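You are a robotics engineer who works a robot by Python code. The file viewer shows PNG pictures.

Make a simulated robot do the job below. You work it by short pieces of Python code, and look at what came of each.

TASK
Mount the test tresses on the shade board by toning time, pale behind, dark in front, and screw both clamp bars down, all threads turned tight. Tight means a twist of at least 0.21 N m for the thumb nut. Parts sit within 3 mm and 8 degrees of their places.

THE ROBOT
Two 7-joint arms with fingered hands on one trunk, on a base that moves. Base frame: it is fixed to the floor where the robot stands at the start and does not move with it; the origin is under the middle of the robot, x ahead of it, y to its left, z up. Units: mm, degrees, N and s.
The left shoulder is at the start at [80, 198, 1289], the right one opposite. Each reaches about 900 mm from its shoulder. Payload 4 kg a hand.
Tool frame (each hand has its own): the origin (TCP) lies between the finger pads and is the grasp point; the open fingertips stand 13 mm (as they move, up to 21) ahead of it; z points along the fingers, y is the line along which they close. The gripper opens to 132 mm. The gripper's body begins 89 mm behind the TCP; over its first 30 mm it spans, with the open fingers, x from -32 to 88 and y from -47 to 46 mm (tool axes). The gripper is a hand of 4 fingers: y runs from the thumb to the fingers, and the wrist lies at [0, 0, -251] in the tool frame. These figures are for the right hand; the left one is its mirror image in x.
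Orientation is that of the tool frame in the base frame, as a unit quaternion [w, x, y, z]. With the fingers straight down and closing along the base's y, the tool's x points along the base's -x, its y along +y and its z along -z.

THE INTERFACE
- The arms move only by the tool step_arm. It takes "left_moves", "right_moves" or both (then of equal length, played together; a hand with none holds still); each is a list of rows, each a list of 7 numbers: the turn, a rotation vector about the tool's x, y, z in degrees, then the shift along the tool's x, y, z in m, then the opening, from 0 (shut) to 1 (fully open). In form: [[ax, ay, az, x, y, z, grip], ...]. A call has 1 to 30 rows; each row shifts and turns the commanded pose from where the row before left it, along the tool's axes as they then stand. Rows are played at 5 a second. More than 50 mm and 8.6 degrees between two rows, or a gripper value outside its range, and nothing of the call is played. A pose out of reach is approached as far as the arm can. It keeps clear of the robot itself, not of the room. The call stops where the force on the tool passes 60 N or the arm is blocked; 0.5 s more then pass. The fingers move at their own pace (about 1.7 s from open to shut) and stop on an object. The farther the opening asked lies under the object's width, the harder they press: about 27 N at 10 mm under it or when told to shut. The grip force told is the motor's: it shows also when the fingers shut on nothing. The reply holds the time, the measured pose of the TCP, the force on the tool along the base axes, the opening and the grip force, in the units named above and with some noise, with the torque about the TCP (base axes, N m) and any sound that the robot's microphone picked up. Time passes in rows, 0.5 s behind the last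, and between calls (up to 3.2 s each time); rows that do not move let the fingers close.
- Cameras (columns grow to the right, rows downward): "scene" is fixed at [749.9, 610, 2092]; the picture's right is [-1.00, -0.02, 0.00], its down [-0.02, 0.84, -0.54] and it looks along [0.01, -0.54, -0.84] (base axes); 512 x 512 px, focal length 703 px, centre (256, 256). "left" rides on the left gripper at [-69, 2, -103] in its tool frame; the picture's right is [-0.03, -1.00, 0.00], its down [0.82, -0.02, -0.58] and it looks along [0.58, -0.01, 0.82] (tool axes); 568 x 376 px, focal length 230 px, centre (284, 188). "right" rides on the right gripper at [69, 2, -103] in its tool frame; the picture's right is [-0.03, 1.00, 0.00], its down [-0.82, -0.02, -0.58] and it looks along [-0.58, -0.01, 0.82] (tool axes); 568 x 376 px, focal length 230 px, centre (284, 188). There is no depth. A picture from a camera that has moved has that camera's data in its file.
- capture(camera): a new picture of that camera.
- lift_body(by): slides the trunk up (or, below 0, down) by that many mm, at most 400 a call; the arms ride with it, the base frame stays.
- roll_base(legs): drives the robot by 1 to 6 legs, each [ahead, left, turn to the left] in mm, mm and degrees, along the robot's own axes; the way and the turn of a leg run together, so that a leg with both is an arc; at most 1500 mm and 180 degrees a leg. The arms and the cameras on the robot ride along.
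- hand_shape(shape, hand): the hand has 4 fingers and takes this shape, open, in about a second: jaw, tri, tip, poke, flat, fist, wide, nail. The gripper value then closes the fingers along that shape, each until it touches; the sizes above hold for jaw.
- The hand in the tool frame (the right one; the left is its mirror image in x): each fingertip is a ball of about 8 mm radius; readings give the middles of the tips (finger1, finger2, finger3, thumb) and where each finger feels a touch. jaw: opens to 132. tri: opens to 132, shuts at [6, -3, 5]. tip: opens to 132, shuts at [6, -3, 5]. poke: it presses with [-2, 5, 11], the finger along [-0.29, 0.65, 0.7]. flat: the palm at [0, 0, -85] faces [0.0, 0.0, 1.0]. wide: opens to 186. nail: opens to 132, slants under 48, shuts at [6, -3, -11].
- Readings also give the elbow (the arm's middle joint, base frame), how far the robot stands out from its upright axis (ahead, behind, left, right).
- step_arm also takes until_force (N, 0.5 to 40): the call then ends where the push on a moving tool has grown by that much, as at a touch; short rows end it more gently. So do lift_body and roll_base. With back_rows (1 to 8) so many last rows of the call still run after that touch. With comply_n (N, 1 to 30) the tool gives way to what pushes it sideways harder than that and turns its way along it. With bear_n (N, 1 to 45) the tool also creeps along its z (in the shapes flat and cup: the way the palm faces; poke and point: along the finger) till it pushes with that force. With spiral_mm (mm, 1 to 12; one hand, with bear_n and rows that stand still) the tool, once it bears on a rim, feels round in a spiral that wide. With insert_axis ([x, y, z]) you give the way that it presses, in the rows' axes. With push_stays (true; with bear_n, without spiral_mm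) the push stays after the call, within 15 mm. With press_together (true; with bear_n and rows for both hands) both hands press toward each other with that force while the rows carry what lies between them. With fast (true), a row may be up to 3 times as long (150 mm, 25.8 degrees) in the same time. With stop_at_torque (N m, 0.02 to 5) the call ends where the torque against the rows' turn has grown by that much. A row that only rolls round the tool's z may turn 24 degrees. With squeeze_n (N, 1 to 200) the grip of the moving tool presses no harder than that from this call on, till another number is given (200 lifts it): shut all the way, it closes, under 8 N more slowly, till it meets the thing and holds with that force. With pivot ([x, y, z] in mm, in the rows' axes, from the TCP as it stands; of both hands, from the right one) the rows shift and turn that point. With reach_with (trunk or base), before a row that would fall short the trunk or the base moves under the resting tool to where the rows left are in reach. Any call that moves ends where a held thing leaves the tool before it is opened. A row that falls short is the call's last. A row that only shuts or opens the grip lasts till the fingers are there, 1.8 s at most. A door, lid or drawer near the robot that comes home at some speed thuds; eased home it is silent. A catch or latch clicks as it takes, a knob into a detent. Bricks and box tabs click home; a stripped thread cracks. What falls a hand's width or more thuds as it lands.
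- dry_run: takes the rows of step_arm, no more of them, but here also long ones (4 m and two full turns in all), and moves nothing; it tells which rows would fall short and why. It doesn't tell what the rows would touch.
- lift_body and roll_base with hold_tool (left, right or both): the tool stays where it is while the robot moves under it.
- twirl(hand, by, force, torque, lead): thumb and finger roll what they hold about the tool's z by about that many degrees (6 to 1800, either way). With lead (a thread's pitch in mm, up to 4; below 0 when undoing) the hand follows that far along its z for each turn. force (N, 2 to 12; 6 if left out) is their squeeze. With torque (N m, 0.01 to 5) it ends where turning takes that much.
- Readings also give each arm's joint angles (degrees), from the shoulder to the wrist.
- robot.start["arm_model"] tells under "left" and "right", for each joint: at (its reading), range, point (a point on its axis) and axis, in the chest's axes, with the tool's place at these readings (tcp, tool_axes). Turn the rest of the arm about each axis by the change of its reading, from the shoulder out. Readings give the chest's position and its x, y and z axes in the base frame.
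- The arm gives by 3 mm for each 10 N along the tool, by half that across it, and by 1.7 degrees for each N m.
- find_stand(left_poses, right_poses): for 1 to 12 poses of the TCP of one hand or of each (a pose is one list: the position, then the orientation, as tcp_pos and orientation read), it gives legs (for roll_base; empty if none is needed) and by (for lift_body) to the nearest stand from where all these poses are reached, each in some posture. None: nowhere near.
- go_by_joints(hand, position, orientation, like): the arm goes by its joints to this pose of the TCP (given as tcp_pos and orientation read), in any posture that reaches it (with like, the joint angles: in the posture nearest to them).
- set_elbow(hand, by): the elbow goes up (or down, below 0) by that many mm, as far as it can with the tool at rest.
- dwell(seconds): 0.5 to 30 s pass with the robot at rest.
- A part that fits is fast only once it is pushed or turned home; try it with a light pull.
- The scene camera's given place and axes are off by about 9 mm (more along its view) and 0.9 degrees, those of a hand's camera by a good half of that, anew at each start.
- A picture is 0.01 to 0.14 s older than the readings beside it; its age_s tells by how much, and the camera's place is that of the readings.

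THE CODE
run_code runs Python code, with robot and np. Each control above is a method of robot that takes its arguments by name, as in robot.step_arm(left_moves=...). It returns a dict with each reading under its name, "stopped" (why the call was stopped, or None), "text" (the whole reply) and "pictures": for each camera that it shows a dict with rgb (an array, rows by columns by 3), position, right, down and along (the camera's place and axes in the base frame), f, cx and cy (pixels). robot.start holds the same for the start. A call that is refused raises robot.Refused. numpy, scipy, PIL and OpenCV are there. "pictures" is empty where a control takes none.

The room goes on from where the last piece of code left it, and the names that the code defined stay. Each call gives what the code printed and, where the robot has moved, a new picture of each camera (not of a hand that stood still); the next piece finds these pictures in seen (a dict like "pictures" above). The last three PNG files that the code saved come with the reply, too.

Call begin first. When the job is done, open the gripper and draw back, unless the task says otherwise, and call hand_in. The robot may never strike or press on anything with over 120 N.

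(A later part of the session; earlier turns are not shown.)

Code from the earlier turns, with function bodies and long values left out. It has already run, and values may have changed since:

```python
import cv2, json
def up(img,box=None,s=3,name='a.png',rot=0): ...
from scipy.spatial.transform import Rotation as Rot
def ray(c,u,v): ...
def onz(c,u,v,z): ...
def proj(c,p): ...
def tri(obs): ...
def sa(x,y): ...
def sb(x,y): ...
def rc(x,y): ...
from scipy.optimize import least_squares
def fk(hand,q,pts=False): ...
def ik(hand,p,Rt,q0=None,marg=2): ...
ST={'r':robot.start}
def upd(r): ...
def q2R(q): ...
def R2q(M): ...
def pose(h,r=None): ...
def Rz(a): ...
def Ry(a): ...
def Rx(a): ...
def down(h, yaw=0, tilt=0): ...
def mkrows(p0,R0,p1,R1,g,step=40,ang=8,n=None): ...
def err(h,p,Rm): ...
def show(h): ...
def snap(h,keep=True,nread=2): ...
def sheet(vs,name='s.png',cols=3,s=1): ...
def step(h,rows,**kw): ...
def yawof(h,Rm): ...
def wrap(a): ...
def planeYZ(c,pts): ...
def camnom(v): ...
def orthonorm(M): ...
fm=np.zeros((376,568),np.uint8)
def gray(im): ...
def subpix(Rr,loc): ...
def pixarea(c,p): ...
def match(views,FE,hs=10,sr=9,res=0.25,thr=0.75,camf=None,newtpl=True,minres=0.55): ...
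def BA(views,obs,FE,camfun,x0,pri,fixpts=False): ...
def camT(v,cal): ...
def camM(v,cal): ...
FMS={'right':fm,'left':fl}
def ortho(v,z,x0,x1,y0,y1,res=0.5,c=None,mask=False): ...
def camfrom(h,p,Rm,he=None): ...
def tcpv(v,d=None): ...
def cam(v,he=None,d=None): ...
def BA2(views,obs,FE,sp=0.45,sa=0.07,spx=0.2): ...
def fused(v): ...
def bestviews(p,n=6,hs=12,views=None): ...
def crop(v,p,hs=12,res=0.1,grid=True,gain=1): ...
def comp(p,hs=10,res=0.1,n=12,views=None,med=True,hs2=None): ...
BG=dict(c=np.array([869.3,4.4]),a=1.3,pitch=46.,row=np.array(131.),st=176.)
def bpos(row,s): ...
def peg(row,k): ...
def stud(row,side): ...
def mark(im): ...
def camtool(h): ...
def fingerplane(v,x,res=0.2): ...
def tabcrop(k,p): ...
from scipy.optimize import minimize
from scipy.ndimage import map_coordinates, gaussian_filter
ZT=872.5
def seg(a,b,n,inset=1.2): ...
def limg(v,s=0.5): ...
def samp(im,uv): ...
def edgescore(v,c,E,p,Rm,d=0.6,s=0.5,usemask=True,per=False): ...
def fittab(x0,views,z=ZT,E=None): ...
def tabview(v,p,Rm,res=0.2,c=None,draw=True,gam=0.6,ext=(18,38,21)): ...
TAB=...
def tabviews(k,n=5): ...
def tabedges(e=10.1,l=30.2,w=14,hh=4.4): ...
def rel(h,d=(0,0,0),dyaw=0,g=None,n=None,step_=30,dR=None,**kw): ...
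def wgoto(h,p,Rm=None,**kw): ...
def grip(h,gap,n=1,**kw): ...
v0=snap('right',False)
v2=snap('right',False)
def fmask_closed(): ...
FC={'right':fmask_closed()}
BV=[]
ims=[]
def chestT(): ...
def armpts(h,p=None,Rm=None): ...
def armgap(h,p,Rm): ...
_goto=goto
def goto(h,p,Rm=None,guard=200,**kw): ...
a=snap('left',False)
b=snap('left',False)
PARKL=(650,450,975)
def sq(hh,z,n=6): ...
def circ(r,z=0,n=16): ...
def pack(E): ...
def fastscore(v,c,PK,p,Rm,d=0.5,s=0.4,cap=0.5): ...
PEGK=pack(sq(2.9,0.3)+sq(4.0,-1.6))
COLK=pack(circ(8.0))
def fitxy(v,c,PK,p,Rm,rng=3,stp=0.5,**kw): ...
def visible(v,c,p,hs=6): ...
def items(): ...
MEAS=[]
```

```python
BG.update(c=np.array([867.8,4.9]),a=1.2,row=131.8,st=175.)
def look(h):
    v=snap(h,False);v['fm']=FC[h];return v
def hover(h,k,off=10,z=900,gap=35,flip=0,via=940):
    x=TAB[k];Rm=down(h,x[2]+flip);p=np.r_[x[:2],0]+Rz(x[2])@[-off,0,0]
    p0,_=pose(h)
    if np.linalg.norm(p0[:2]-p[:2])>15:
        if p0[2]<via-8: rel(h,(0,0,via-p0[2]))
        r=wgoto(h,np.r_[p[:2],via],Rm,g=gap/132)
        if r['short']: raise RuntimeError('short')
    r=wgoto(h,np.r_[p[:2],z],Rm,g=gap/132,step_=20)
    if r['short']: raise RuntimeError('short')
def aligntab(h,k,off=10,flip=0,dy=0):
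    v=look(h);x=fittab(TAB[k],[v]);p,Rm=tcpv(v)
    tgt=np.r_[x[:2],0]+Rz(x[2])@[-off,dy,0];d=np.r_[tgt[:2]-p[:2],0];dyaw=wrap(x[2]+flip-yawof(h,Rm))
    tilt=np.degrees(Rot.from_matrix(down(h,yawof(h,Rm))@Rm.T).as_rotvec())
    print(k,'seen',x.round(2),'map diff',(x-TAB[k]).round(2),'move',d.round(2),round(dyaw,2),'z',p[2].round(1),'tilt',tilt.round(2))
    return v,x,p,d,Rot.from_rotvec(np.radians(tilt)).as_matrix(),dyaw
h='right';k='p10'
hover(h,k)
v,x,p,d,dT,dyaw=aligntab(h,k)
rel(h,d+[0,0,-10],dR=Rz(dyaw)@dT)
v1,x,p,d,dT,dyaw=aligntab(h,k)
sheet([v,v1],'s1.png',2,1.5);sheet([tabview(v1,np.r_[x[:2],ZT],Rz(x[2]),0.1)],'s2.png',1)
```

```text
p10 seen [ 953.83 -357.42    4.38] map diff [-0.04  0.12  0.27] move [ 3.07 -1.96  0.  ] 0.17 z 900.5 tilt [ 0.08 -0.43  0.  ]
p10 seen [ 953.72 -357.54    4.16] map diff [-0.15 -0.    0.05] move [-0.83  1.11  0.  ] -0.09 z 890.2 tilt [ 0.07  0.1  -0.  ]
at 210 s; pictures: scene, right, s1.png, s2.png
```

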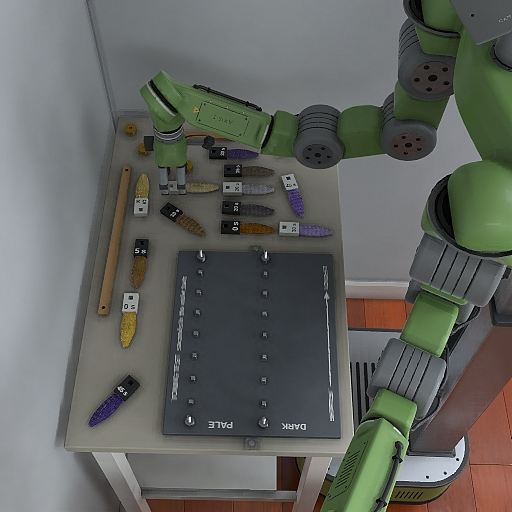

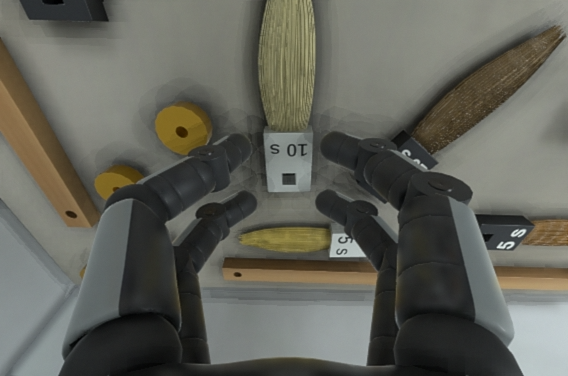

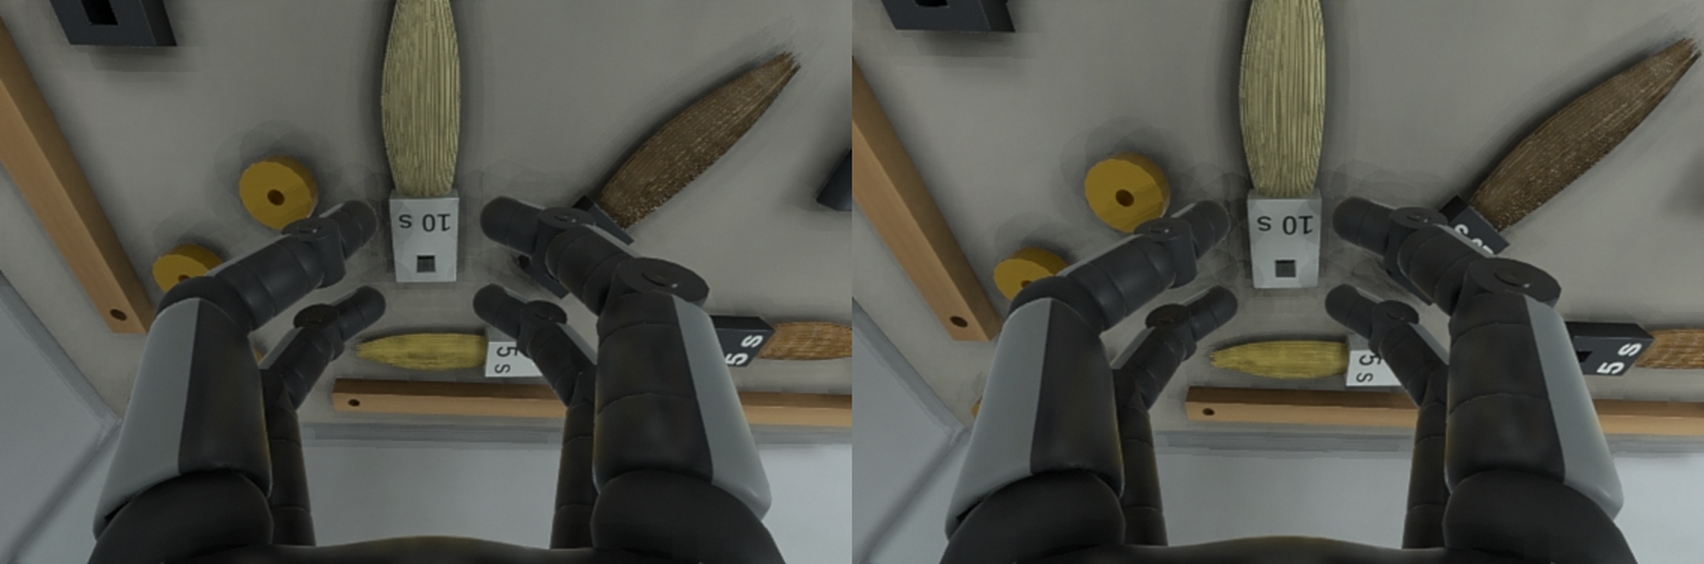

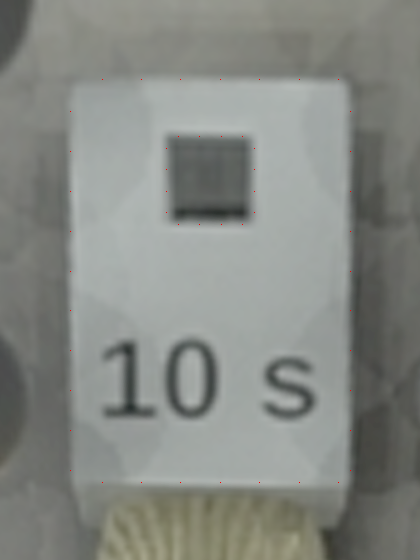

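```python
rel(h,d*0.8+[0,0,-8]);v2,x,p,d,dT,dyaw=aligntab(h,k)
r=rel(h,d*0.7+[0,0,-11],n=11,until_force=2)
v3,x,p,d,dT,dyaw=aligntab(h,k);show(h)
sheet([v2,v3],'s1.png',2,1.5)
```

```text
p10 seen [ 954.55 -357.48    4.73] map diff [0.68 0.06 0.62] move [ 0.37 -0.07  0.  ] 0.45 z 882.7 tilt [0.07 0.07 0.  ]
STOPPED stopped in row 11 (right hand): the force on the tool changed by as much as was asked; the commanded pose now lies on the row's line, as far along as the tool got
p10 seen [ 953.06 -357.74    4.23] map diff [-0.81 -0.2   0.12] move [-0.94 -0.28  0.  ] 0.02 z 873.8 tilt [ 0.02  0.1  -0.  ]
right [946.1, -359.3, 873.6] [0.001, -0.037, 0.999, 0.0] F [-0.3, 1.2, 2.1] T [0.06, 0.02, -0.02] gap 35.0 0.1 q [5.3, 2.7, 52.1, 53.5, 127.2, 138.5, 28.0]
at 215 s; pictures: scene, right, s1.png
```

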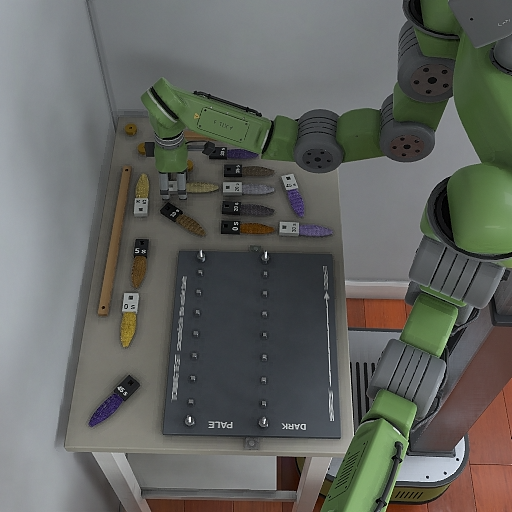

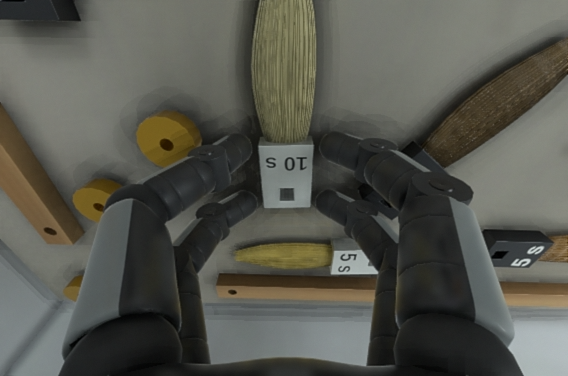

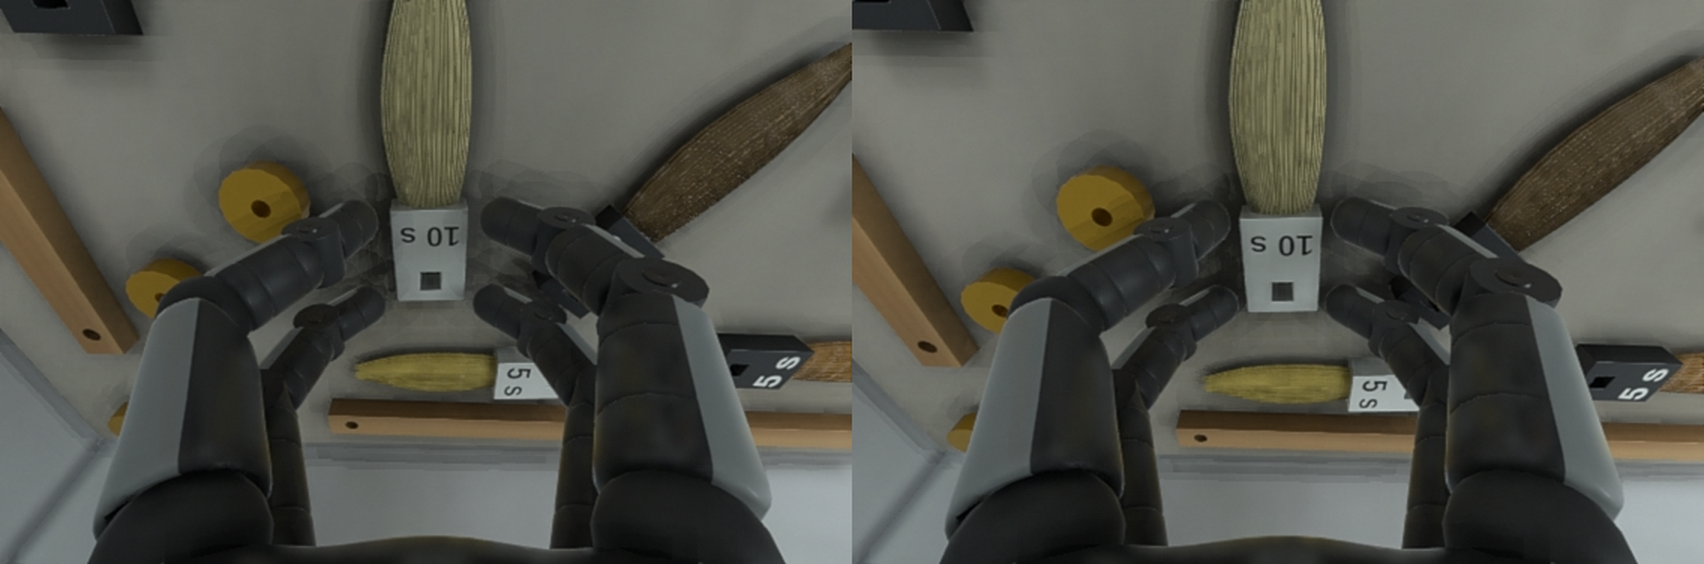

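```python
rel(h,[-0.4,0,1.2])
r=grip(h,16,1,squeeze_n=14);print(r['text'])
v4=look(h)
rel(h,[0,0,25],n=4);show(h);v5=look(h)
def inhand(v,x0=None,free=(0,1,2,3,4,5),flip=0):
    # pose of the tab (hole's middle on the top face) in a 'hand-level' frame: axes = world axes when the hand is at down(h,0)
    h=v['h'];c=camfrom(h,np.zeros(3),down(h,0));x=np.array([10,0,-2.3,flip,0,0] if x0 is None else x0,float);fr=list(free)
    PK=pack(tabedges())
    def RR(x): return Rz(x[3])@Ry(x[4])@Rx(x[5])
    def f(y,idx,d,s):
        xx=x.copy();xx[idx]=y;return -fastscore(v,c,PK,xx[:3],RR(xx),d,s,1.0)
    for idx,d,s,sz in (([0,1,3],1.8,1.5,2),([0,1,3],0.5,0.5,.5),(fr,0.5,0.5,0.5),(fr,0.4,0.4,0.3)):
        sc=np.array([1,1,1,2,3,3])[idx]*sz
        x[idx]=minimize(f,x[idx],args=(idx,d,s),method='Nelder-Mead',options=dict(initial_simplex=x[idx]+np.vstack([np.zeros(len(idx)),np.diag(sc)]),xatol=0.02,fatol=0.005,maxfev=1500)).x
    return x,tabview(v,x[:3],RR(x),0.1,c)
o=[]
for vv in (v3,v4,v5):
    vv['fm']=np.zeros_like(fm)
    for fr in ((0,1,3),(0,1,2,3),(0,1,2,3,4,5)):
        xi,im=inhand(vv,free=fr);print(xi.round(2))
    o.append(im)
sheet([v4,v5],'s1.png',2,1.5);sheet(o,'s2.png',3)
```

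```text
clock: 216.5
left_tcp_pos: [652.1, 449.3, 975.2]
left_orientation: [0.002, 0.818, 0.576, 0.001]
left_wrist_force: [-0.2, 0.3, -0.5]
left_mean force: [-0.27, -0.27, -0.21]
left_ft_torque: [-0.03, -0.01, 0.0]
left_finger_gap: 39.7
left_gripper_force: 0.1
left_shape: jaw
left_fingertips: [[-17.7, 28.6, 5.2], [18.0, 28.3, 5.4], [19.0, -26.9, 4.8], [-18.8, -28.8, 5.3]]
left_joint angles: [65.2, -18.2, 92.3, 41.5, 114.2, 155.0, 28.9]
left_elbow: [526.3, 184.8, 1127.0]
right_tcp_pos: [945.1, -357.9, 874.2]
right_orientation: [0.001, -0.037, 0.999, 0.0]
right_wrist_force: [-0.1, -0.3, -0.7]
right_mean force: [0.19, 0.22, -0.1]
right_ft_torque: [0.02, 0.0, 0.01]
right_finger_gap: 24.7
right_gripper_force: 13.7
right_shape: tip
right_fingertips: [[18.3, 19.3, 4.9], [-17.5, 19.2, 4.1], [-17.9, -18.6, 4.2], [18.2, -18.6, 5.3]]
right_touch: [[17.9, 14.5, 5.0], [-18.2, 13.6, 4.5], [-18.1, -13.7, 4.3], [18.0, -13.5, 4.6]]
right_joint angles: [5.2, 2.3, 52.5, 53.7, 126.9, 138.7, 27.8]
right_elbow: [641.6, -330.8, 1066.7]
right joints allow a turn about the tool's z of: [160.0, -210.0]
trunk travel left (down, up): [-710.0, 130.0]
robot x, y, heading: [397.2, -120.3, 0.4]
stands out: [606.0, 275.0, 631.0, 302.0]
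chest position: [400.9, -120.6, 1301.3]
chest axes: [[1.0, 0.0044, -0.0018], [-0.0045, 1.0, -0.0007], [0.0018, 0.0007, 1.0]]
stops so far: 1, the hardest at 64 N
right [945.6, -359.3, 899.4] [0.001, -0.037, 0.999, 0.0] F [0.6, 0.1, -0.1] T [0.01, 0.01, 0.02] gap 24.3 14.1 q [5.3, 2.4, 56.5, 53.0, 121.8, 145.5, 22.6]
[ 9.64 -0.17 -2.3   0.2   0.    0.  ]
[ 8.65 -0.2  -0.8   0.11  0.    0.  ]
[ 8.93 -0.2  -1.13  0.14 -0.77  0.55]
[11.66 -0.25 -2.3  -0.5   0.    0.  ]
[ 9.7  -0.28 -0.12 -0.9   0.    0.  ]
[10.16 -0.22 -0.6   0.37 -1.33  3.84]
[11.71 -0.28 -2.3  -1.8   0.    0.  ]
[12.01 -0.29 -2.76 -1.64  0.    0.  ]
[11.83 -0.27 -2.52 -1.76  0.32 -0.39]
at 219 s; pictures: scene, right, s1.png, s2.png
```

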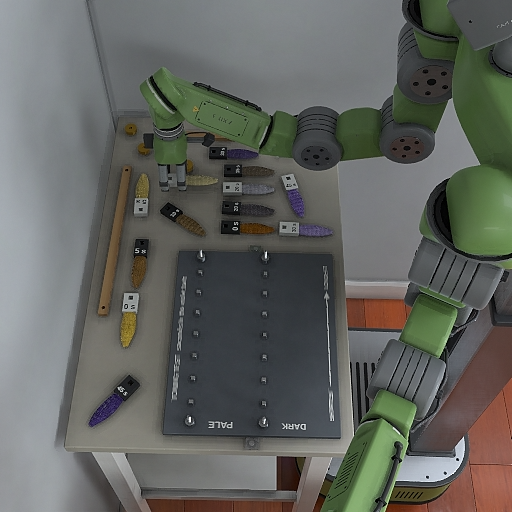

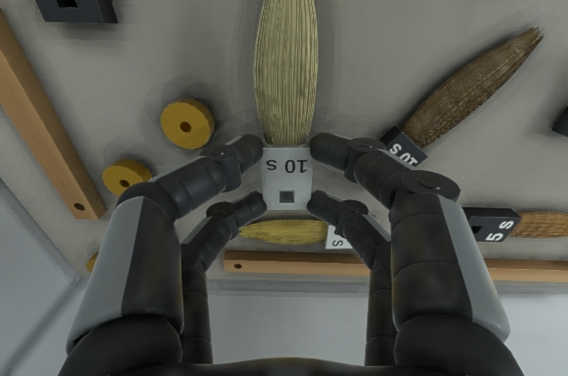

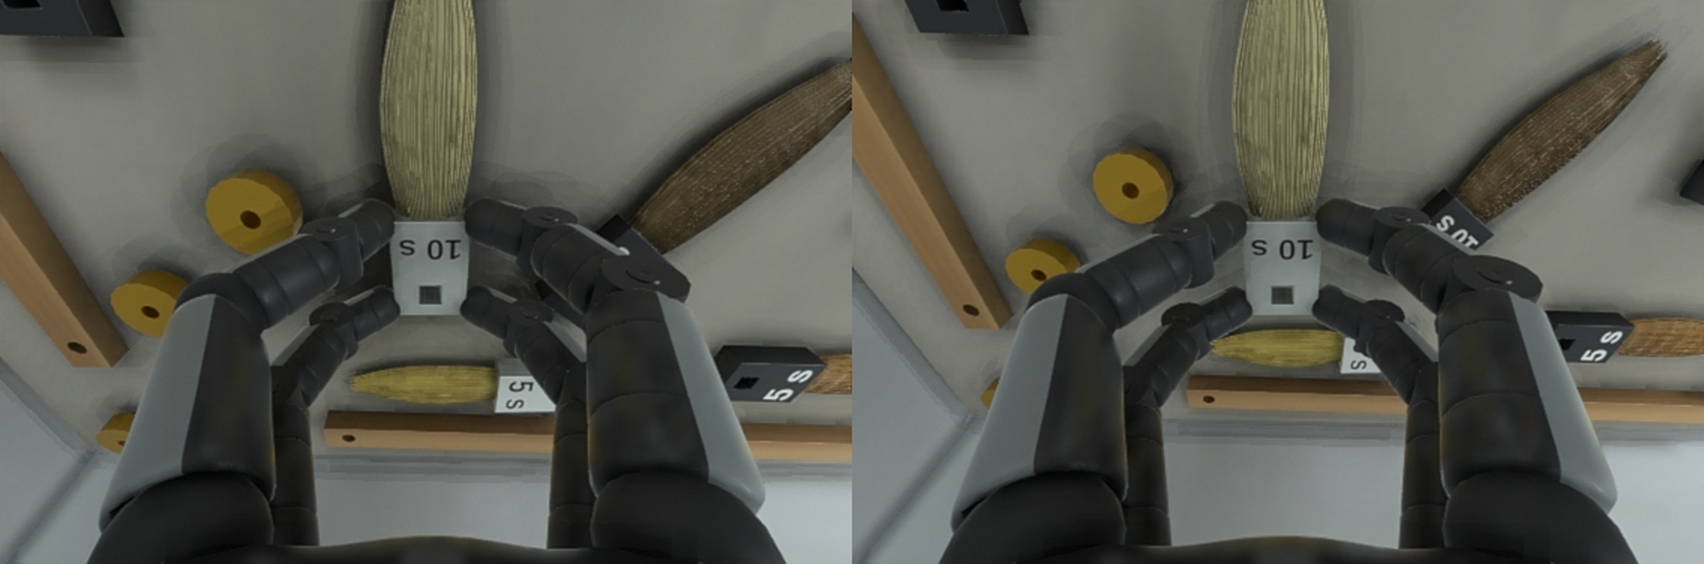

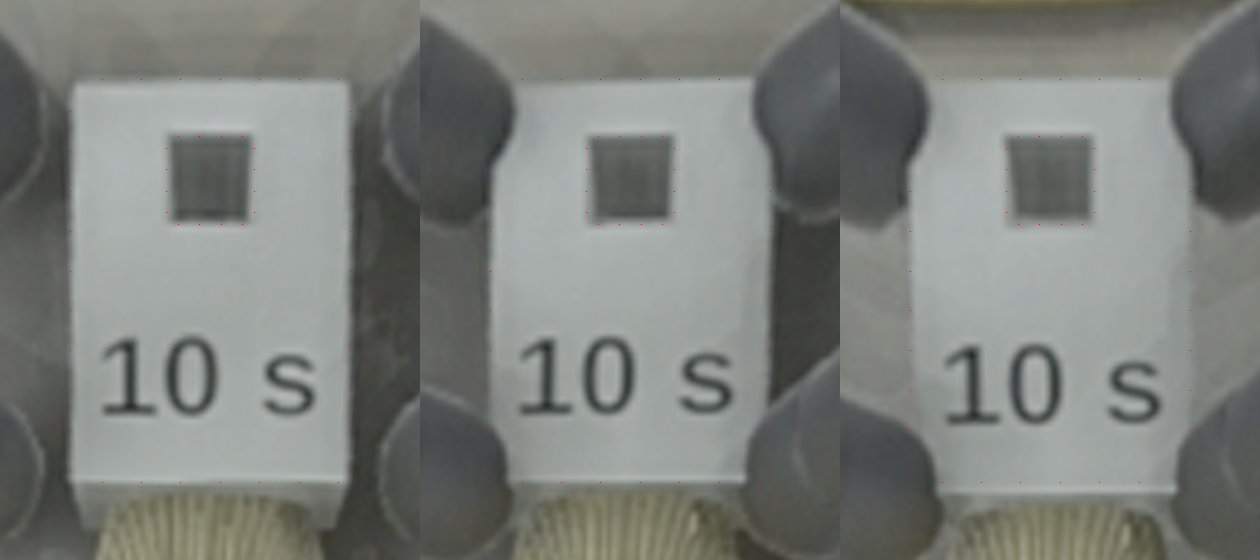

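```python
def RRx(x): return Rz(x[3])@Ry(x[4])@Rx(x[5])
GX,GY=np.meshgrid(np.arange(12,-31.6,-0.4),np.arange(10.4,-10.41,-0.4),indexing='ij');GP=np.stack([GX,GY,0*GX],-1)
def patch(v,c,p,Rm,s=0.6):
    uv=proj(c,GP@Rm.T+p);g=gaussian_filter(v['rgb'].astype(float).mean(-1),s)
    im=np.log(map_coordinates(g,[uv[...,1],uv[...,0]],order=3,mode='nearest').clip(0)+25)
    return im-gaussian_filter(im,8)
WT=np.ones_like(GX);WT[GX>8.5]=0.3;WT[GX<-29]=0.5
def mktpl(v,x,z=ZT): return patch(v,cam(v),np.r_[x[:2],z],Rz(x[2]))
def track(v,T,x0,c=None,sig=(5,5,1.5,5,1.5,1.0),search=True):
    c=c or camfrom(v['h'],np.zeros(3),down(v['h'],0));x0=np.array(x0,float);x=x0.copy()
    g=gaussian_filter(v['rgb'].astype(float).mean(-1),0.6)
    from scipy.ndimage import spline_filter
    gs=spline_filter(g,3,mode='nearest')
    def pt(x):
        uv=proj(c,GP@RRx(x).T+x[:3]);im=np.log(map_coordinates(gs,[uv[...,1],uv[...,0]],order=3,mode='nearest',prefilter=False).clip(0)+25);return im-gaussian_filter(im,8)
    Tn=T*WT/np.sqrt(((T*WT)**2).mean())
    def e(x):
        I=pt(x)*WT;return (I/np.sqrt((I**2).mean())-Tn).ravel()
    if search:
        best=min(((e(x0+[a,b,0,0,0,0])**2).mean(),a,b) for a in np.arange(-4,4.1,1) for b in np.arange(-3,3.1,1));x[:2]+=best[1:]
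    r=least_squares(lambda x:np.r_[e(x)*0.6,(x-x0)/np.array(sig)],x,loss='soft_l1',diff_step=None,x_scale=[1,1,1,2,3,3],max_nfev=30)
    return r.x,1-(e(r.x)**2).mean()/2
x3=fittab(TAB['p10'],[v3]);T=mktpl(v3,x3)
for vv in (v1,v2,v3,v4,v5):
    print(track(vv,T,[10,0,ZT-tcpv(vv)[0][2] if vv is not v5 else -2,0,0,0]))
```

```text
(array([  8.89776832,   1.18413681, -17.392829  ,  -0.19707567,   0.52483037,  -0.07688075]), np.float64(0.9815407146770765))
(array([ 9.85178064, -0.03502454, -9.66142493,  0.1224167 ,  0.10648237, -0.09301517]), np.float64(0.9909906173036603))
(array([ 9.0276109 , -0.20360673, -1.29260601,  0.03082905,  0.08648925,  0.02404942]), np.float64(0.9999998644652554))
(array([10.32001899, -0.33737413, -0.87603095, -0.88645725,  0.08992769, -0.12696298]), np.float64(0.9913189648726651))
(array([10.27184609, -0.29873002, -0.67245514, -0.76797043, -0.20318549,  0.04684612]), np.float64(0.9823773454615902))
at 219 s; pictures: none, as the robot has not moved
```

```python
ORD=[0,5,10,15,20,30,45]
def slot(k): return k[0],ORD.index(int(k[1:]))
def tcpfor(h,k,xi,zbot):
    # hand pose that puts the hole's lower mouth over its peg with the tab's underside at zbot
    pg=peg(*slot(k));A=Rz(BG['a']-xi[3]);b=xi[:3]+RRx(xi)@[0,0,-12]
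    return np.r_[pg[:2],zbot]-A@b,A@down(h,0)
xi,q=track(v5,T,[10,0,-1,0,0,0])
rel(h,[0,0,40]);pt,Rt=tcpfor(h,k,xi,888)
wgoto(h,np.r_[pt[:2],940],Rt);wgoto(h,pt,Rt,step_=15);v6=look(h);print(track(v6,T,xi),tcpv(v6)[0],pt)
c=cam(v6)
for key,p,PK in items():
    if visible(v6,c,p): print(key,pixarea(c,p).round(2),fitxy(v6,c,PK,p,Rz(1.2),2.5))
up(v6['rgb'],None,2.5,'s1.png')
```

```text
(array([10.37103045, -0.18910384, -0.78212922, -0.44421394,  0.24488897,  0.38215267]), np.float64(0.9536928832554258)) [856.64214626  49.7854394  901.29690945] [856.54386499  50.82544903 900.64271324]
('p', 2) 1.31 (array([-2.48198242,  3.1736084 ]), np.float64(5.246553537142878))
('p', 5) 1.06 (array([-0.47680511, -0.38961716]), np.float64(18.09239497666688))
('p', 'L') 1.07 (array([-0.31231346, -1.40048447]), np.float64(17.293630225044883))
at 224 s; pictures: scene, right, s1.png
```

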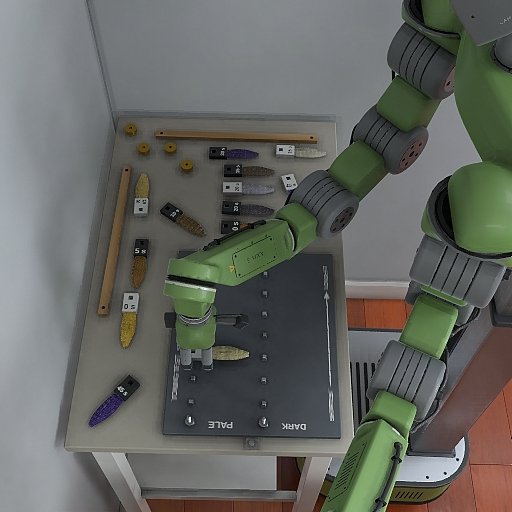

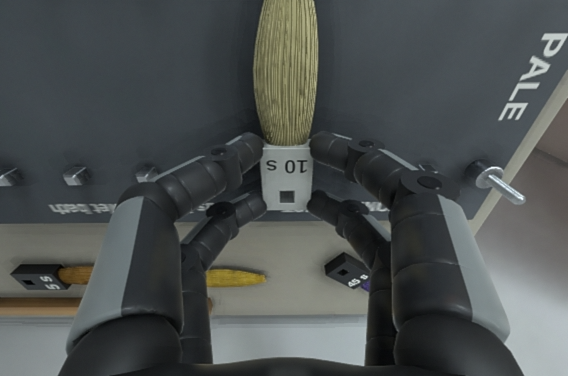

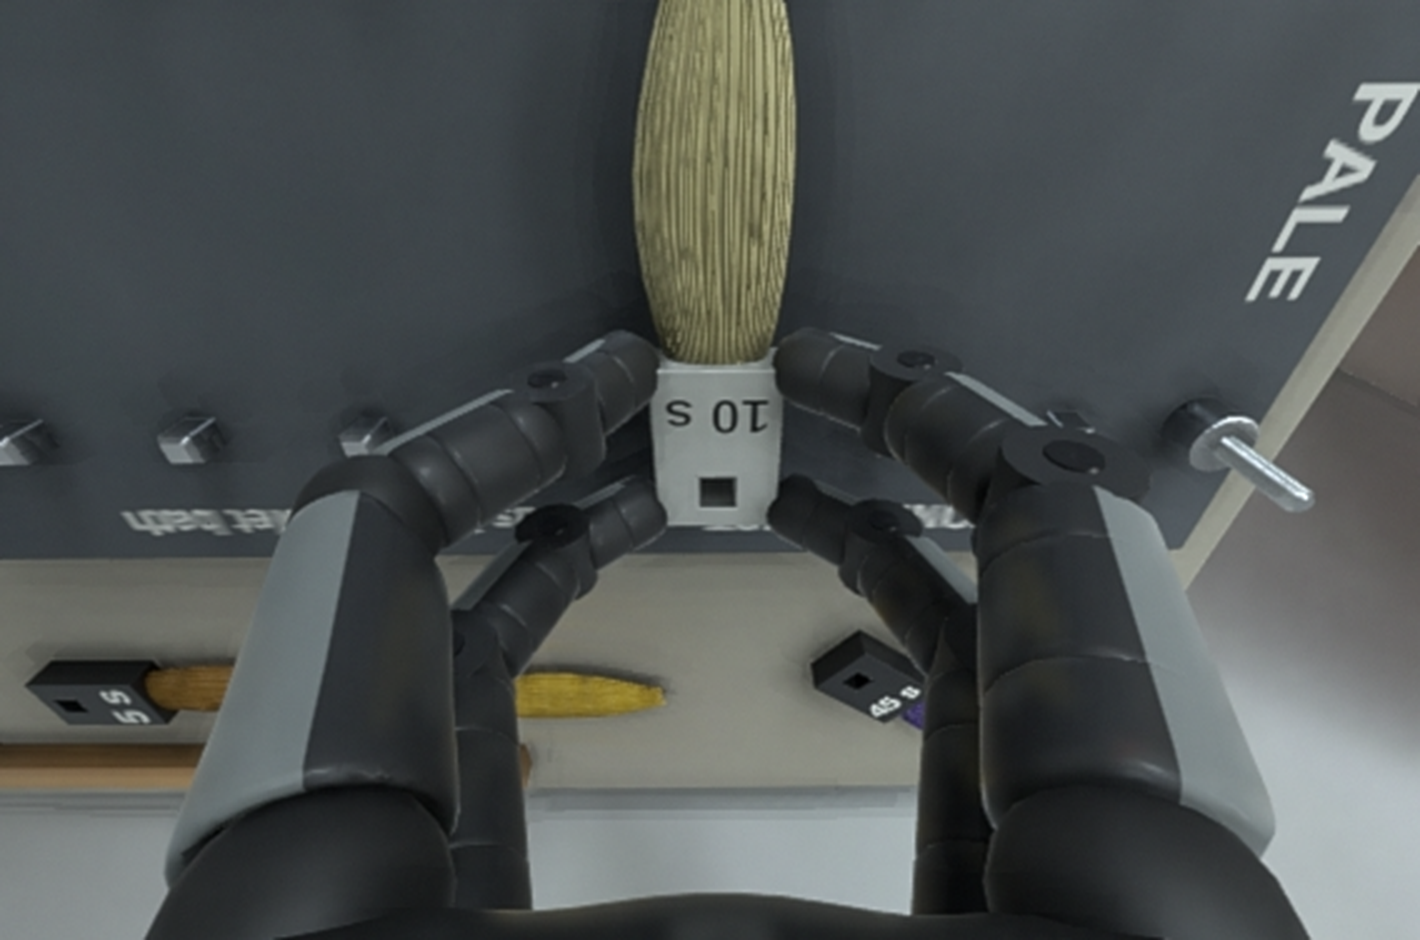

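```python
rel(h,[-0.4,0.1,-2.5]);
r=rel(h,[0,0,-10],n=10,until_force=3);show(h)
v7=look(h);x7,q=track(v7,T,xi);print(x7.round(2),q,tcpv(v7)[0],'underside z',tcpv(v7)[0][2]+x7[2]-12)
up(v7['rgb'],(180,90,390,260),5,'s1.png')
```

```text
STOPPED stopped in row 10 (right hand): the force on the tool changed by as much as was asked; the commanded pose now lies on the row's line, as far along as the tool got
right [857.0, 49.5, 891.6] [0.001, -0.019, 1.0, 0.004] F [-0.6, 0.6, -0.7] T [-0.02, 0.02, 0.0] gap 24.3 14.1 q [-43.8, 22.1, 33.9, 51.9, 128.4, 136.9, 80.3]
[10.14 -0.21 -0.69 -0.53  0.68  0.45] 0.9689810371689255 [855.41984762  50.39540271 891.11226005] underside z 878.4253690390848
at 227 s; pictures: scene, right, s1.png
```

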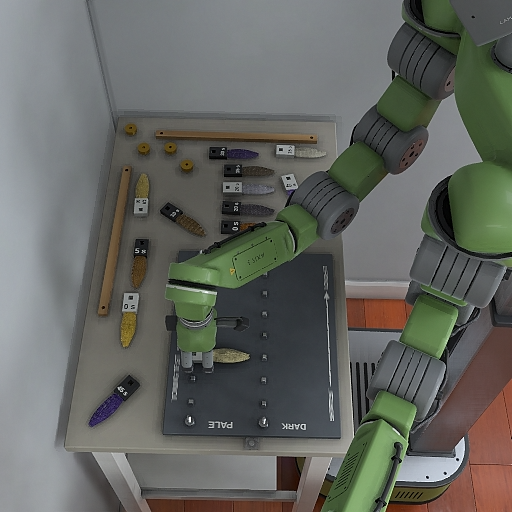

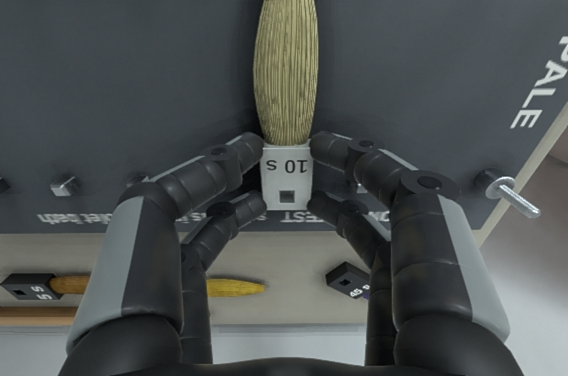

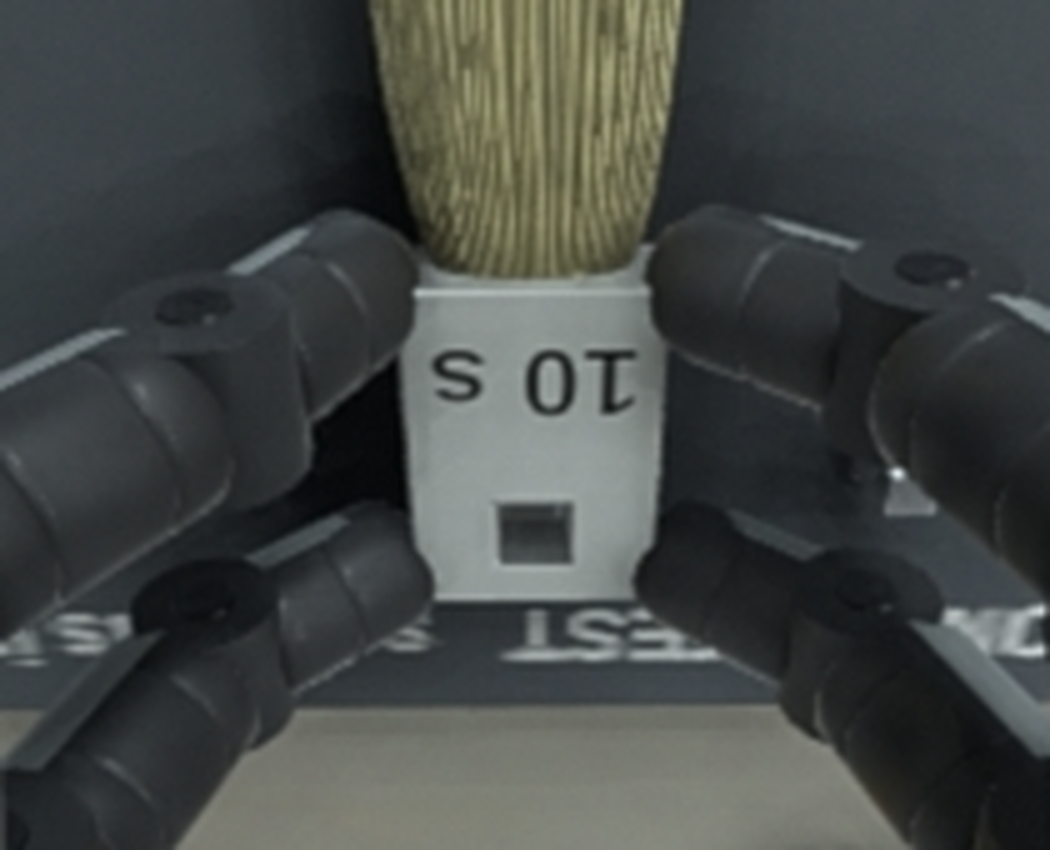

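```python
r=rel(h,[0,0,-4.5],n=5,until_force=5);show(h)
v7=look(h);x7,q=track(v7,T,xi);print(x7.round(2),q,tcpv(v7)[0],'underside z',tcpv(v7)[0][2]+x7[2]-12)
grip(h,34,2);show(h);rel(h,[0,0,20],n=3);v8=look(h)
def placed(v,k,T):
    pg=peg(*slot(k));x,q=track(v,T,[pg[0],pg[1],884.4,BG['a'],0,0],c=cam(v),sig=(5,5,3,5,3,2))
    print(k,'placed: off',(x-[pg[0],pg[1],884.4,BG['a'],0,0]).round(2),'match',round(q,3));return x
placed(v8,k,T);TT={'p10':T}
up(v8['rgb'],(180,60,390,230),5,'s1.png')
```

```text
right [857.9, 47.8, 886.9] [0.0, -0.019, 1.0, 0.003] F [-3.2, 0.4, 0.7] T [0.02, 0.0, -0.01] gap 24.3 14.4 q [-43.7, 22.3, 33.0, 51.9, 129.2, 136.0, 80.9]
[ 9.83 -0.31 -0.19 -0.87  0.4   0.13] 0.8719040340454514 [855.86024208  49.79432293 886.72153869] underside z 874.5348510407151
right [859.3, 48.4, 886.9] [0.002, -0.018, 1.0, 0.004] F [0.0, -0.5, -0.2] T [0.04, 0.01, -0.03] gap 34.0 0.0 q [-43.7, 22.2, 33.1, 52.0, 129.1, 135.9, 80.9]
p10 placed: off [-0.96 -1.3   2.35  0.01  0.25  0.4 ] match 0.79
at 232 s; pictures: scene, right, s1.png
```

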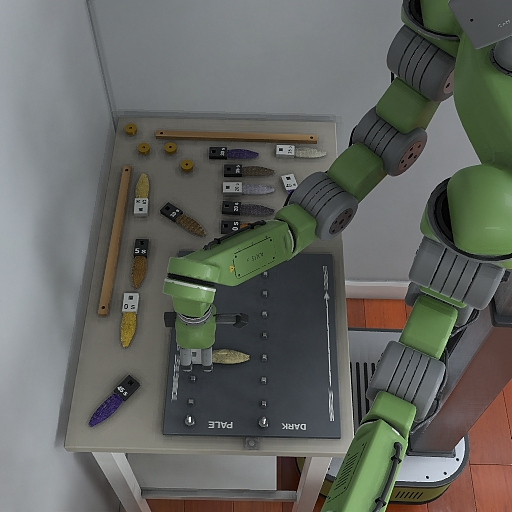

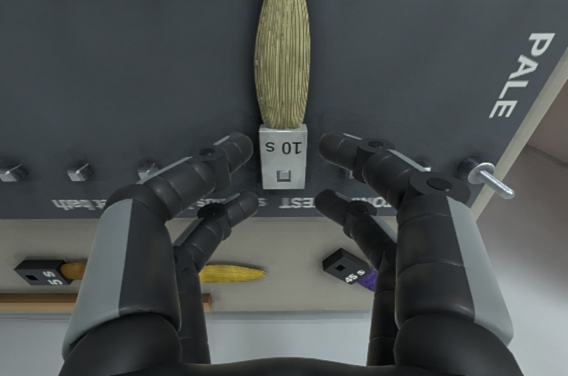

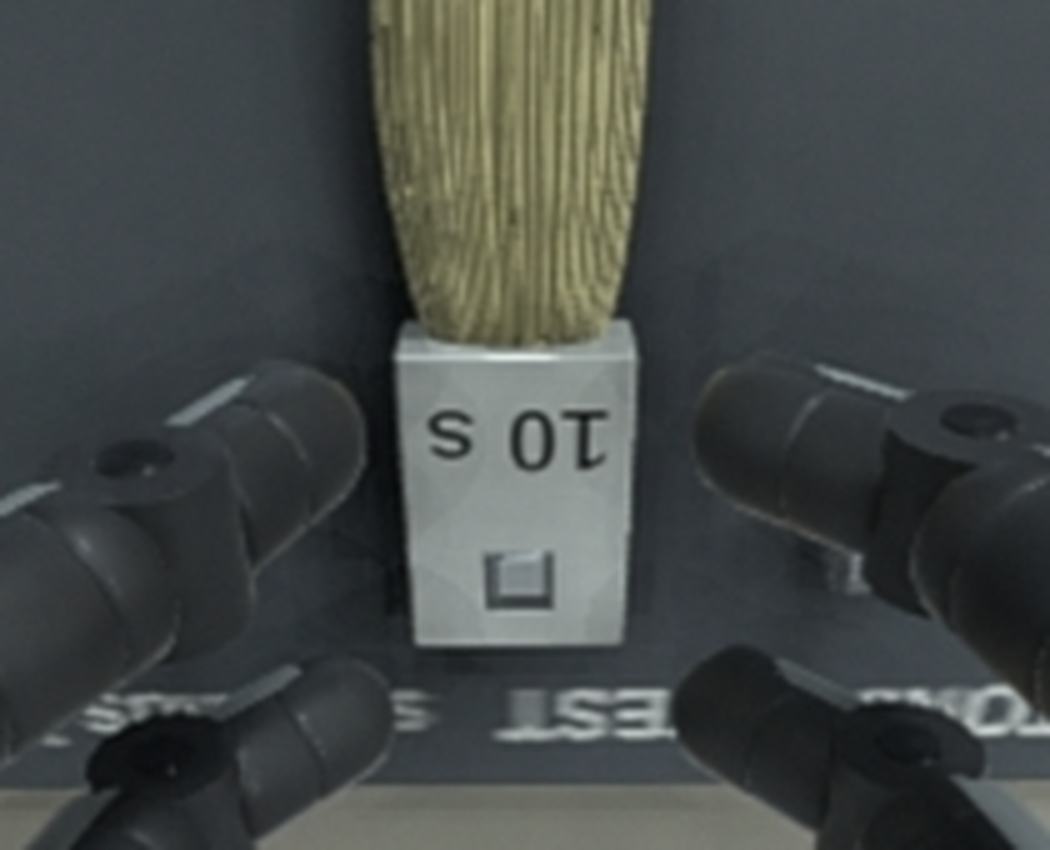

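```python
def edgefit(v,c,x0,free=(0,1,2,3),hole=True):
    x=np.array(x0,float);fr=list(free);E=tabedges(hh=4.3);PK=pack(E if hole else E[:4])
    def f(y,idx,d,s):
        xx=x.copy();xx[idx]=y;return -fastscore(v,c,PK,xx[:3],RRx(xx),d,s,1.0)
    for idx,d,s,sz in (([0,1,3],1.2,1.0,1),(fr,0.5,0.5,0.5),(fr,0.4,0.4,0.3)):
        sc=np.array([1,1,1,2,3,3])[idx]*sz
        x[idx]=minimize(f,x[idx],args=(idx,d,s),method='Nelder-Mead',options=dict(initial_simplex=x[idx]+np.vstack([np.zeros(len(idx)),np.diag(sc)]),xatol=0.02,fatol=0.005,maxfev=1500)).x
    return x
pg=peg('p',2);x0=np.array([pg[0],pg[1],884.4,1.2,0,0])
v8['fm']=np.zeros_like(fm)
print(edgefit(v8,cam(v8),x0)-x0,edgefit(v8,cam(v8),x0,hole=False)-x0)
rel(h,[0,0,25]);wgoto(h,[870,20,930],down(h,-90));v9=look(h)
print(edgefit(v9,cam(v9),x0,(0,1,3))-x0)
for vv in (v8,v9):
    c=cam(vv);print([(key,fitxy(vv,c,PK,p,Rz(1.2),2.5)[0].round(1)) for key,p,PK in items() if visible(vv,c,p) and pixarea(c,p)>0.8])
sheet([tabview(vv,x0[:3],Rz(1.2),0.08) for vv in (v8,v9)],'s1.png',2)
```

```text
[-0.035277   -1.33326567  1.07240141 -0.11130419  0.          0.        ] [-0.23503288 -1.32517009  1.72276389 -0.10453161  0.          0.        ]
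[-0.12829185 -0.21553226  0.         -0.01951407  0.          0.        ]
[(('p', 0), array([-1.2, -0.9])), (('p', 1), array([-0.7,  0.7])), (('p', 2), array([ 0.8, -0.8])), (('p', 3), array([-1. , -2.6])), (('p', 4), array([ 0.3, -1.3])), (('p', 5), array([ 0.3, -1.4])), (('p', 'L'), array([ 0.4, -0.7]))]
[(('p', 2), array([-0.2, -1.5])), (('p', 3), array([-0.3, -0.3])), (('p', 4), array([-0.5, -0.1])), (('d', 1), array([-0.4,  0.5])), (('d', 2), array([-0.5,  0.8])), (('d', 3), array([-0.7,  0.6]))]
at 236 s; pictures: scene, right, s1.png
```

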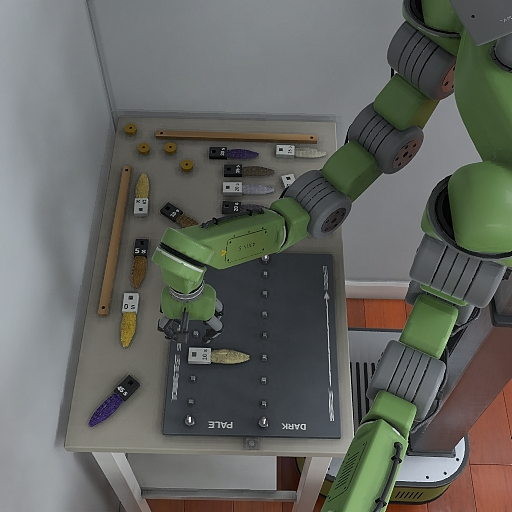

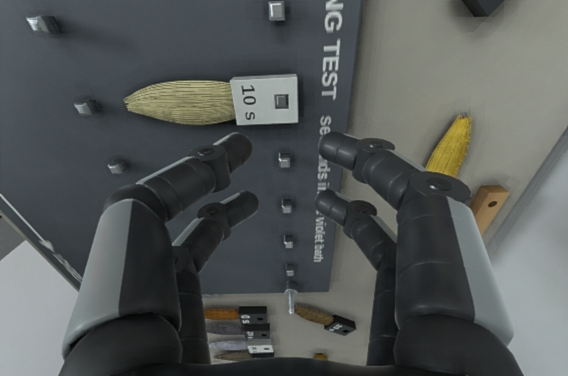

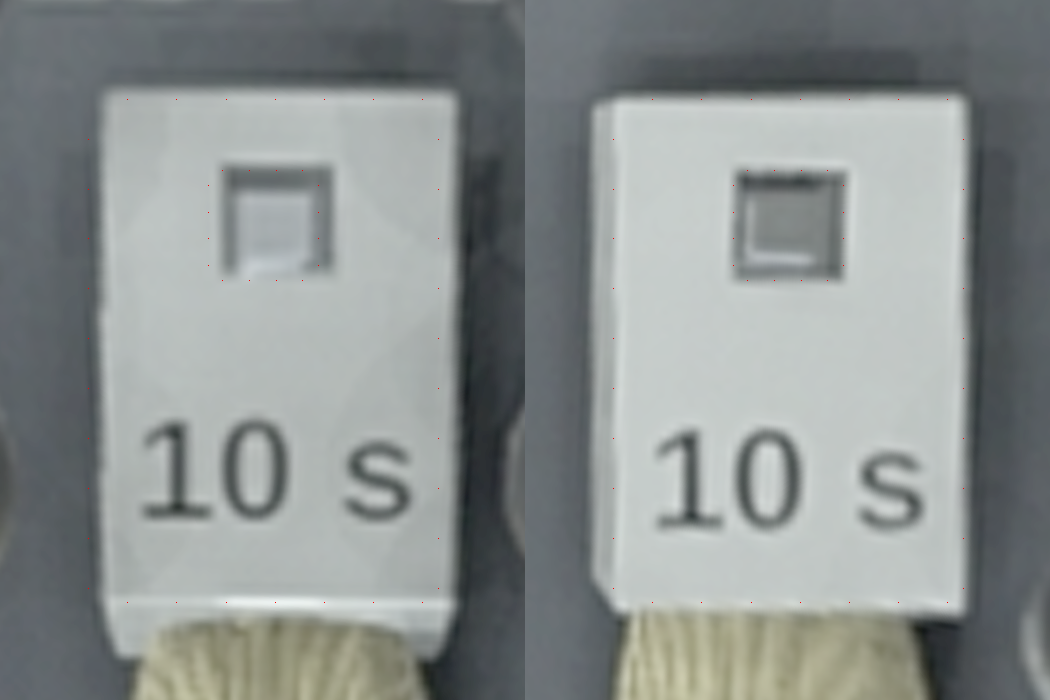

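```python
PLACED={'p10'}
WT[(abs(GX)<3.3)&(abs(GY)<3.3)]=0.15
def register(v,held=True,verbose=True):
    c=cam(v);vv=dict(v);m=v['fm'].copy()
    if held: m[:220,235:330]=1
    vv['fm']=m;vv.pop('L0.4',None);A=[];b=[];names=[]
    taken={slot(k) for k in PLACED}
    for key,p,PK in items():
        if key in taken or key in SKIP or not visible(vv,c,p,5 if PK is PEGK else 8) or pixarea(c,p)<0.7: continue
        x,sc=fitxy(vv,c,PK,p,Rz(BG['a']),2.0)
        if sc<10: continue
        t=(p-c['position'])[:2]/(c['position'][2]-p[2]);A.append([[1,0,t[0]],[0,1,t[1]]]);b.append(x);names.append('%s%s'%key)
    for k in PLACED:
        p=peg(*slot(k))+[0,0,1.4]
        if SKIPT or k not in TT or not visible(vv,c,p+[-10,0,0],14) or pixarea(c,p)<0.7: continue
        x,q=track(vv,TT[k],[*p,BG['a'],0,0],c=c,sig=(3,3,.01,1.5,.01,.01),search=False)
        if q<0.65: continue
        t=(p-c['position'])[:2]/(c['position'][2]-p[2]);A.append([[1,0,t[0]],[0,1,t[1]]]);b.append(x[:2]-p[:2]);names.append(k+'T')
    if not A: print('  no landmarks');return np.zeros(3)
    A=np.array(A);b=np.array(b)
    r=least_squares(lambda d:np.r_[((A@d-b)/0.4).ravel(),d/0.9],np.zeros(3),loss='soft_l1')
    if verbose: print('  reg',r.x.round(2),' '.join('%s(%.1f,%.1f)'%(n,*x) for n,x in zip(names,b)))
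    return r.x   # where the board appears, against its place in the map
SKIP=set();SKIPT=False
def pick(h,k,off=10,flip=0,gap=34,zg=875.5,dy=0,sq=14):
    hover(h,k,off,900,gap,flip)
    v,x,p,d,dT,dyaw=aligntab(h,k,off,flip,dy)
    assert np.abs(x-TAB[k]).max()<4
    rel(h,d*0.85+[0,0,889-p[2]],dR=Rz(dyaw)@dT)
    for i in range(3):
        v,x,p,d,dT,dyaw=aligntab(h,k,off,flip,dy)
        if np.abs(d).max()<1.2: break
        rel(h,d*0.7)
    T=mktpl(v,x);TT[k]=T
    r=rel(h,d*0.6+[0,0,zg-p[2]],n=7,until_force=2.5)
    v=look(h);xi,q=track(v,T,[off,-dy,ZT-zg,-flip,0,0]);print('  before grip',xi.round(2),round(q,3),'z',tcpv(v)[0][2].round(1))
    if r['stopped'] and tcpv(v)[0][2]>zg+1.5: raise RuntimeError('touched early')
    dz=xi[2]-(ZT-zg);dx=xi[0]-off if flip==0 else 0
    if abs(dz)>0.7 or abs(dx)>1.0:
        rel(h,Rz(x[2])@[dx*0.7,0,0]+[0,0,dz*0.9]);v=look(h);xi,q=track(v,T,xi);print('  before grip',xi.round(2),round(q,3))
    r=grip(h,16,1,squeeze_n=sq);print('  gap',r[h+'_finger_gap'],r.get(h+'_touch'))
    rel(h,[0,0,24],n=4);v=look(h);xi,q=track(v,T,xi);print('  held',xi.round(2),round(q,3),'gap',ST['r'][h+'_finger_gap'])
    assert q>0.8 and abs(xi[4])<4 and abs(xi[5])<4
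    HELD[h]=(k,xi);return v
HELD={}
def above(h,zb=888,via=940):
    k,xi=HELD[h];p0,_=pose(h)
    if p0[2]<via-8: rel(h,[0,0,via-p0[2]])
    pt,Rt=tcpfor(h,k,xi,zb)
    r=wgoto(h,np.r_[pt[:2],via],Rt);assert not r['short']
    r=wgoto(h,pt+[0,0,28 if slot(k)[1] in (0,6) else 6],Rt,step_=15);assert not r['short']
def alignpeg(h,zb,tol=0.55,tries=4):
    k,xi=HELD[h]
    for i in range(tries):
        v=look(h);xi,q=track(v,TT[k],xi,search=False);assert q>0.75;HELD[h]=(k,xi)
        p,Rm=tcpv(v);d=register(v);pt,Rt=tcpfor(h,k,xi,zb);e=pt+d-p
        dR=Rt@Rm.T;rv=np.degrees(Rot.from_matrix(dR).as_rotvec())
        print('  hand',xi.round(1),'err',e.round(2),rv.round(2))
        if np.abs(e[:2]).max()<tol and abs(e[2])<1.5 and abs(rv[2])<0.8: break
        rel(h,e*[0.75,0.75,1],dR=dR if np.abs(rv).max()>0.4 else None,step_=10)
    return v,e
def underside(h):
    k,xi=HELD[h];v=look(h);xi,q=track(v,TT[k],xi,search=False);z=tcpv(v)[0][2]+xi[2]-12
    print('  underside',z.round(1),xi.round(1),round(q,2),'F',ST['r'][h+'_wrist_force']);return z,v,xi
def insert(h,e,zb,zend):
    r=rel(h,[e[0]*.5,e[1]*.5,zend-zb+e[2]],n=10,until_force=4)
    z,v,xi=underside(h)
    if z>881.8: raise RuntimeError('not on the peg')
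    if z>zend+1:
        rel(h,[0,0,zend-z],n=4,until_force=5);z,v,xi=underside(h)
    assert z<879.5
    return v
def release(h,gap=33):
    k,xi=HELD.pop(h);grip(h,gap,2);F=ST['r'][h+'_wrist_force'];rel(h,[0,0,20],n=4);v=look(h);d=register(v)
    pg=peg(*slot(k));x0=np.array([pg[0]+d[0],pg[1]+d[1],884.6+d[2],BG['a'],0,0]);x,q=track(v,TT[k],x0,c=cam(v),sig=(5,5,3,5,3,2),search=False)
    print(k,'placed: off',(x-x0).round(2),'match',round(q,2),'F',F);PLACED.add(k);return v
def zoom(vs,name='s1.png'): sheet([v['rgb'][60:250,170:400] for v in vs],name,min(3,len(vs)),2.4)
va=pick('right','d10');above('right');vb,e=alignpeg('right',887.5);vc=insert('right',e,887.5,877.5);vd=release('right');zoom([va,vc,vd])
```

```text
d10 seen [ 955.41 -295.72  -34.52] map diff [ 0.2   0.37 -0.48] move [ 1.22 -1.13  0.  ] -0.68 z 900.8 tilt [0.46 0.17 0.  ]
d10 seen [ 954.18 -295.66  -34.09] map diff [-1.03  0.43 -0.06] move [-0.28 -0.52  0.  ] 0.8 z 888.2 tilt [-0.03  0.19  0.  ]
  before grip [ 9.97 -0.13 -2.83  0.94  0.16 -0.07] 0.991 z 875.1
  gap 24.5 [[18.5, 13.1, 4.6], [-17.9, 14.0, 4.9], [-17.9, -13.7, 4.3], [18.8, -13.6, 4.7]]
  held [10.03 -0.61 -1.93  0.27 -0.59  0.39] 0.978 gap 25.0
  reg [-0.67 -1.11 -0.35] d5(-0.9,-0.8) d6(-1.0,-0.7) dL(-0.9,-1.5)
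  hand [10.1 -0.5 -2.3  0.4  0.7  0.5] err [-0.36 -0.17 -8.29] [-0.21  0.12  0.24]
  reg [-0.06 -0.82 -0.21] d5(-0.4,-0.6) dL(0.0,-1.1)
  hand [10.  -0.5 -2.2  0.4  0.7  0.6] err [-0.06  0.12  0.4 ] [-0.22  0.15  0.21]
STOPPED stopped in row 7 (right hand): the force on the tool changed by as much as was asked; the commanded pose now lies on the row's line, as far along as the tool got
  underside 882.3 [ 9.7 -0.5 -2.2  0.3  1.6  0.7] 0.97 F [-3.0, -0.7, 0.7]
Traceback (most recent call last):
  File "code37", line 79, in <module>
    va=pick('right','d10');above('right');vb,e=alignpeg('right',887.5);vc=insert('right',e,887.5,877.5);vd=release('right');zoom([va,vc,vd])
                                                                          ~~~~~~^^^^^^^^^^^^^^^^^^^^^^^
  File "code37", line 69, in insert
    if z>881.8: raise RuntimeError('not on the peg')
                ^^^^^^^^^^^^^^^^^^^^^^^^^^^^^^^^^^^^
RuntimeError: not on the peg
at 255 s; pictures: scene, right
```

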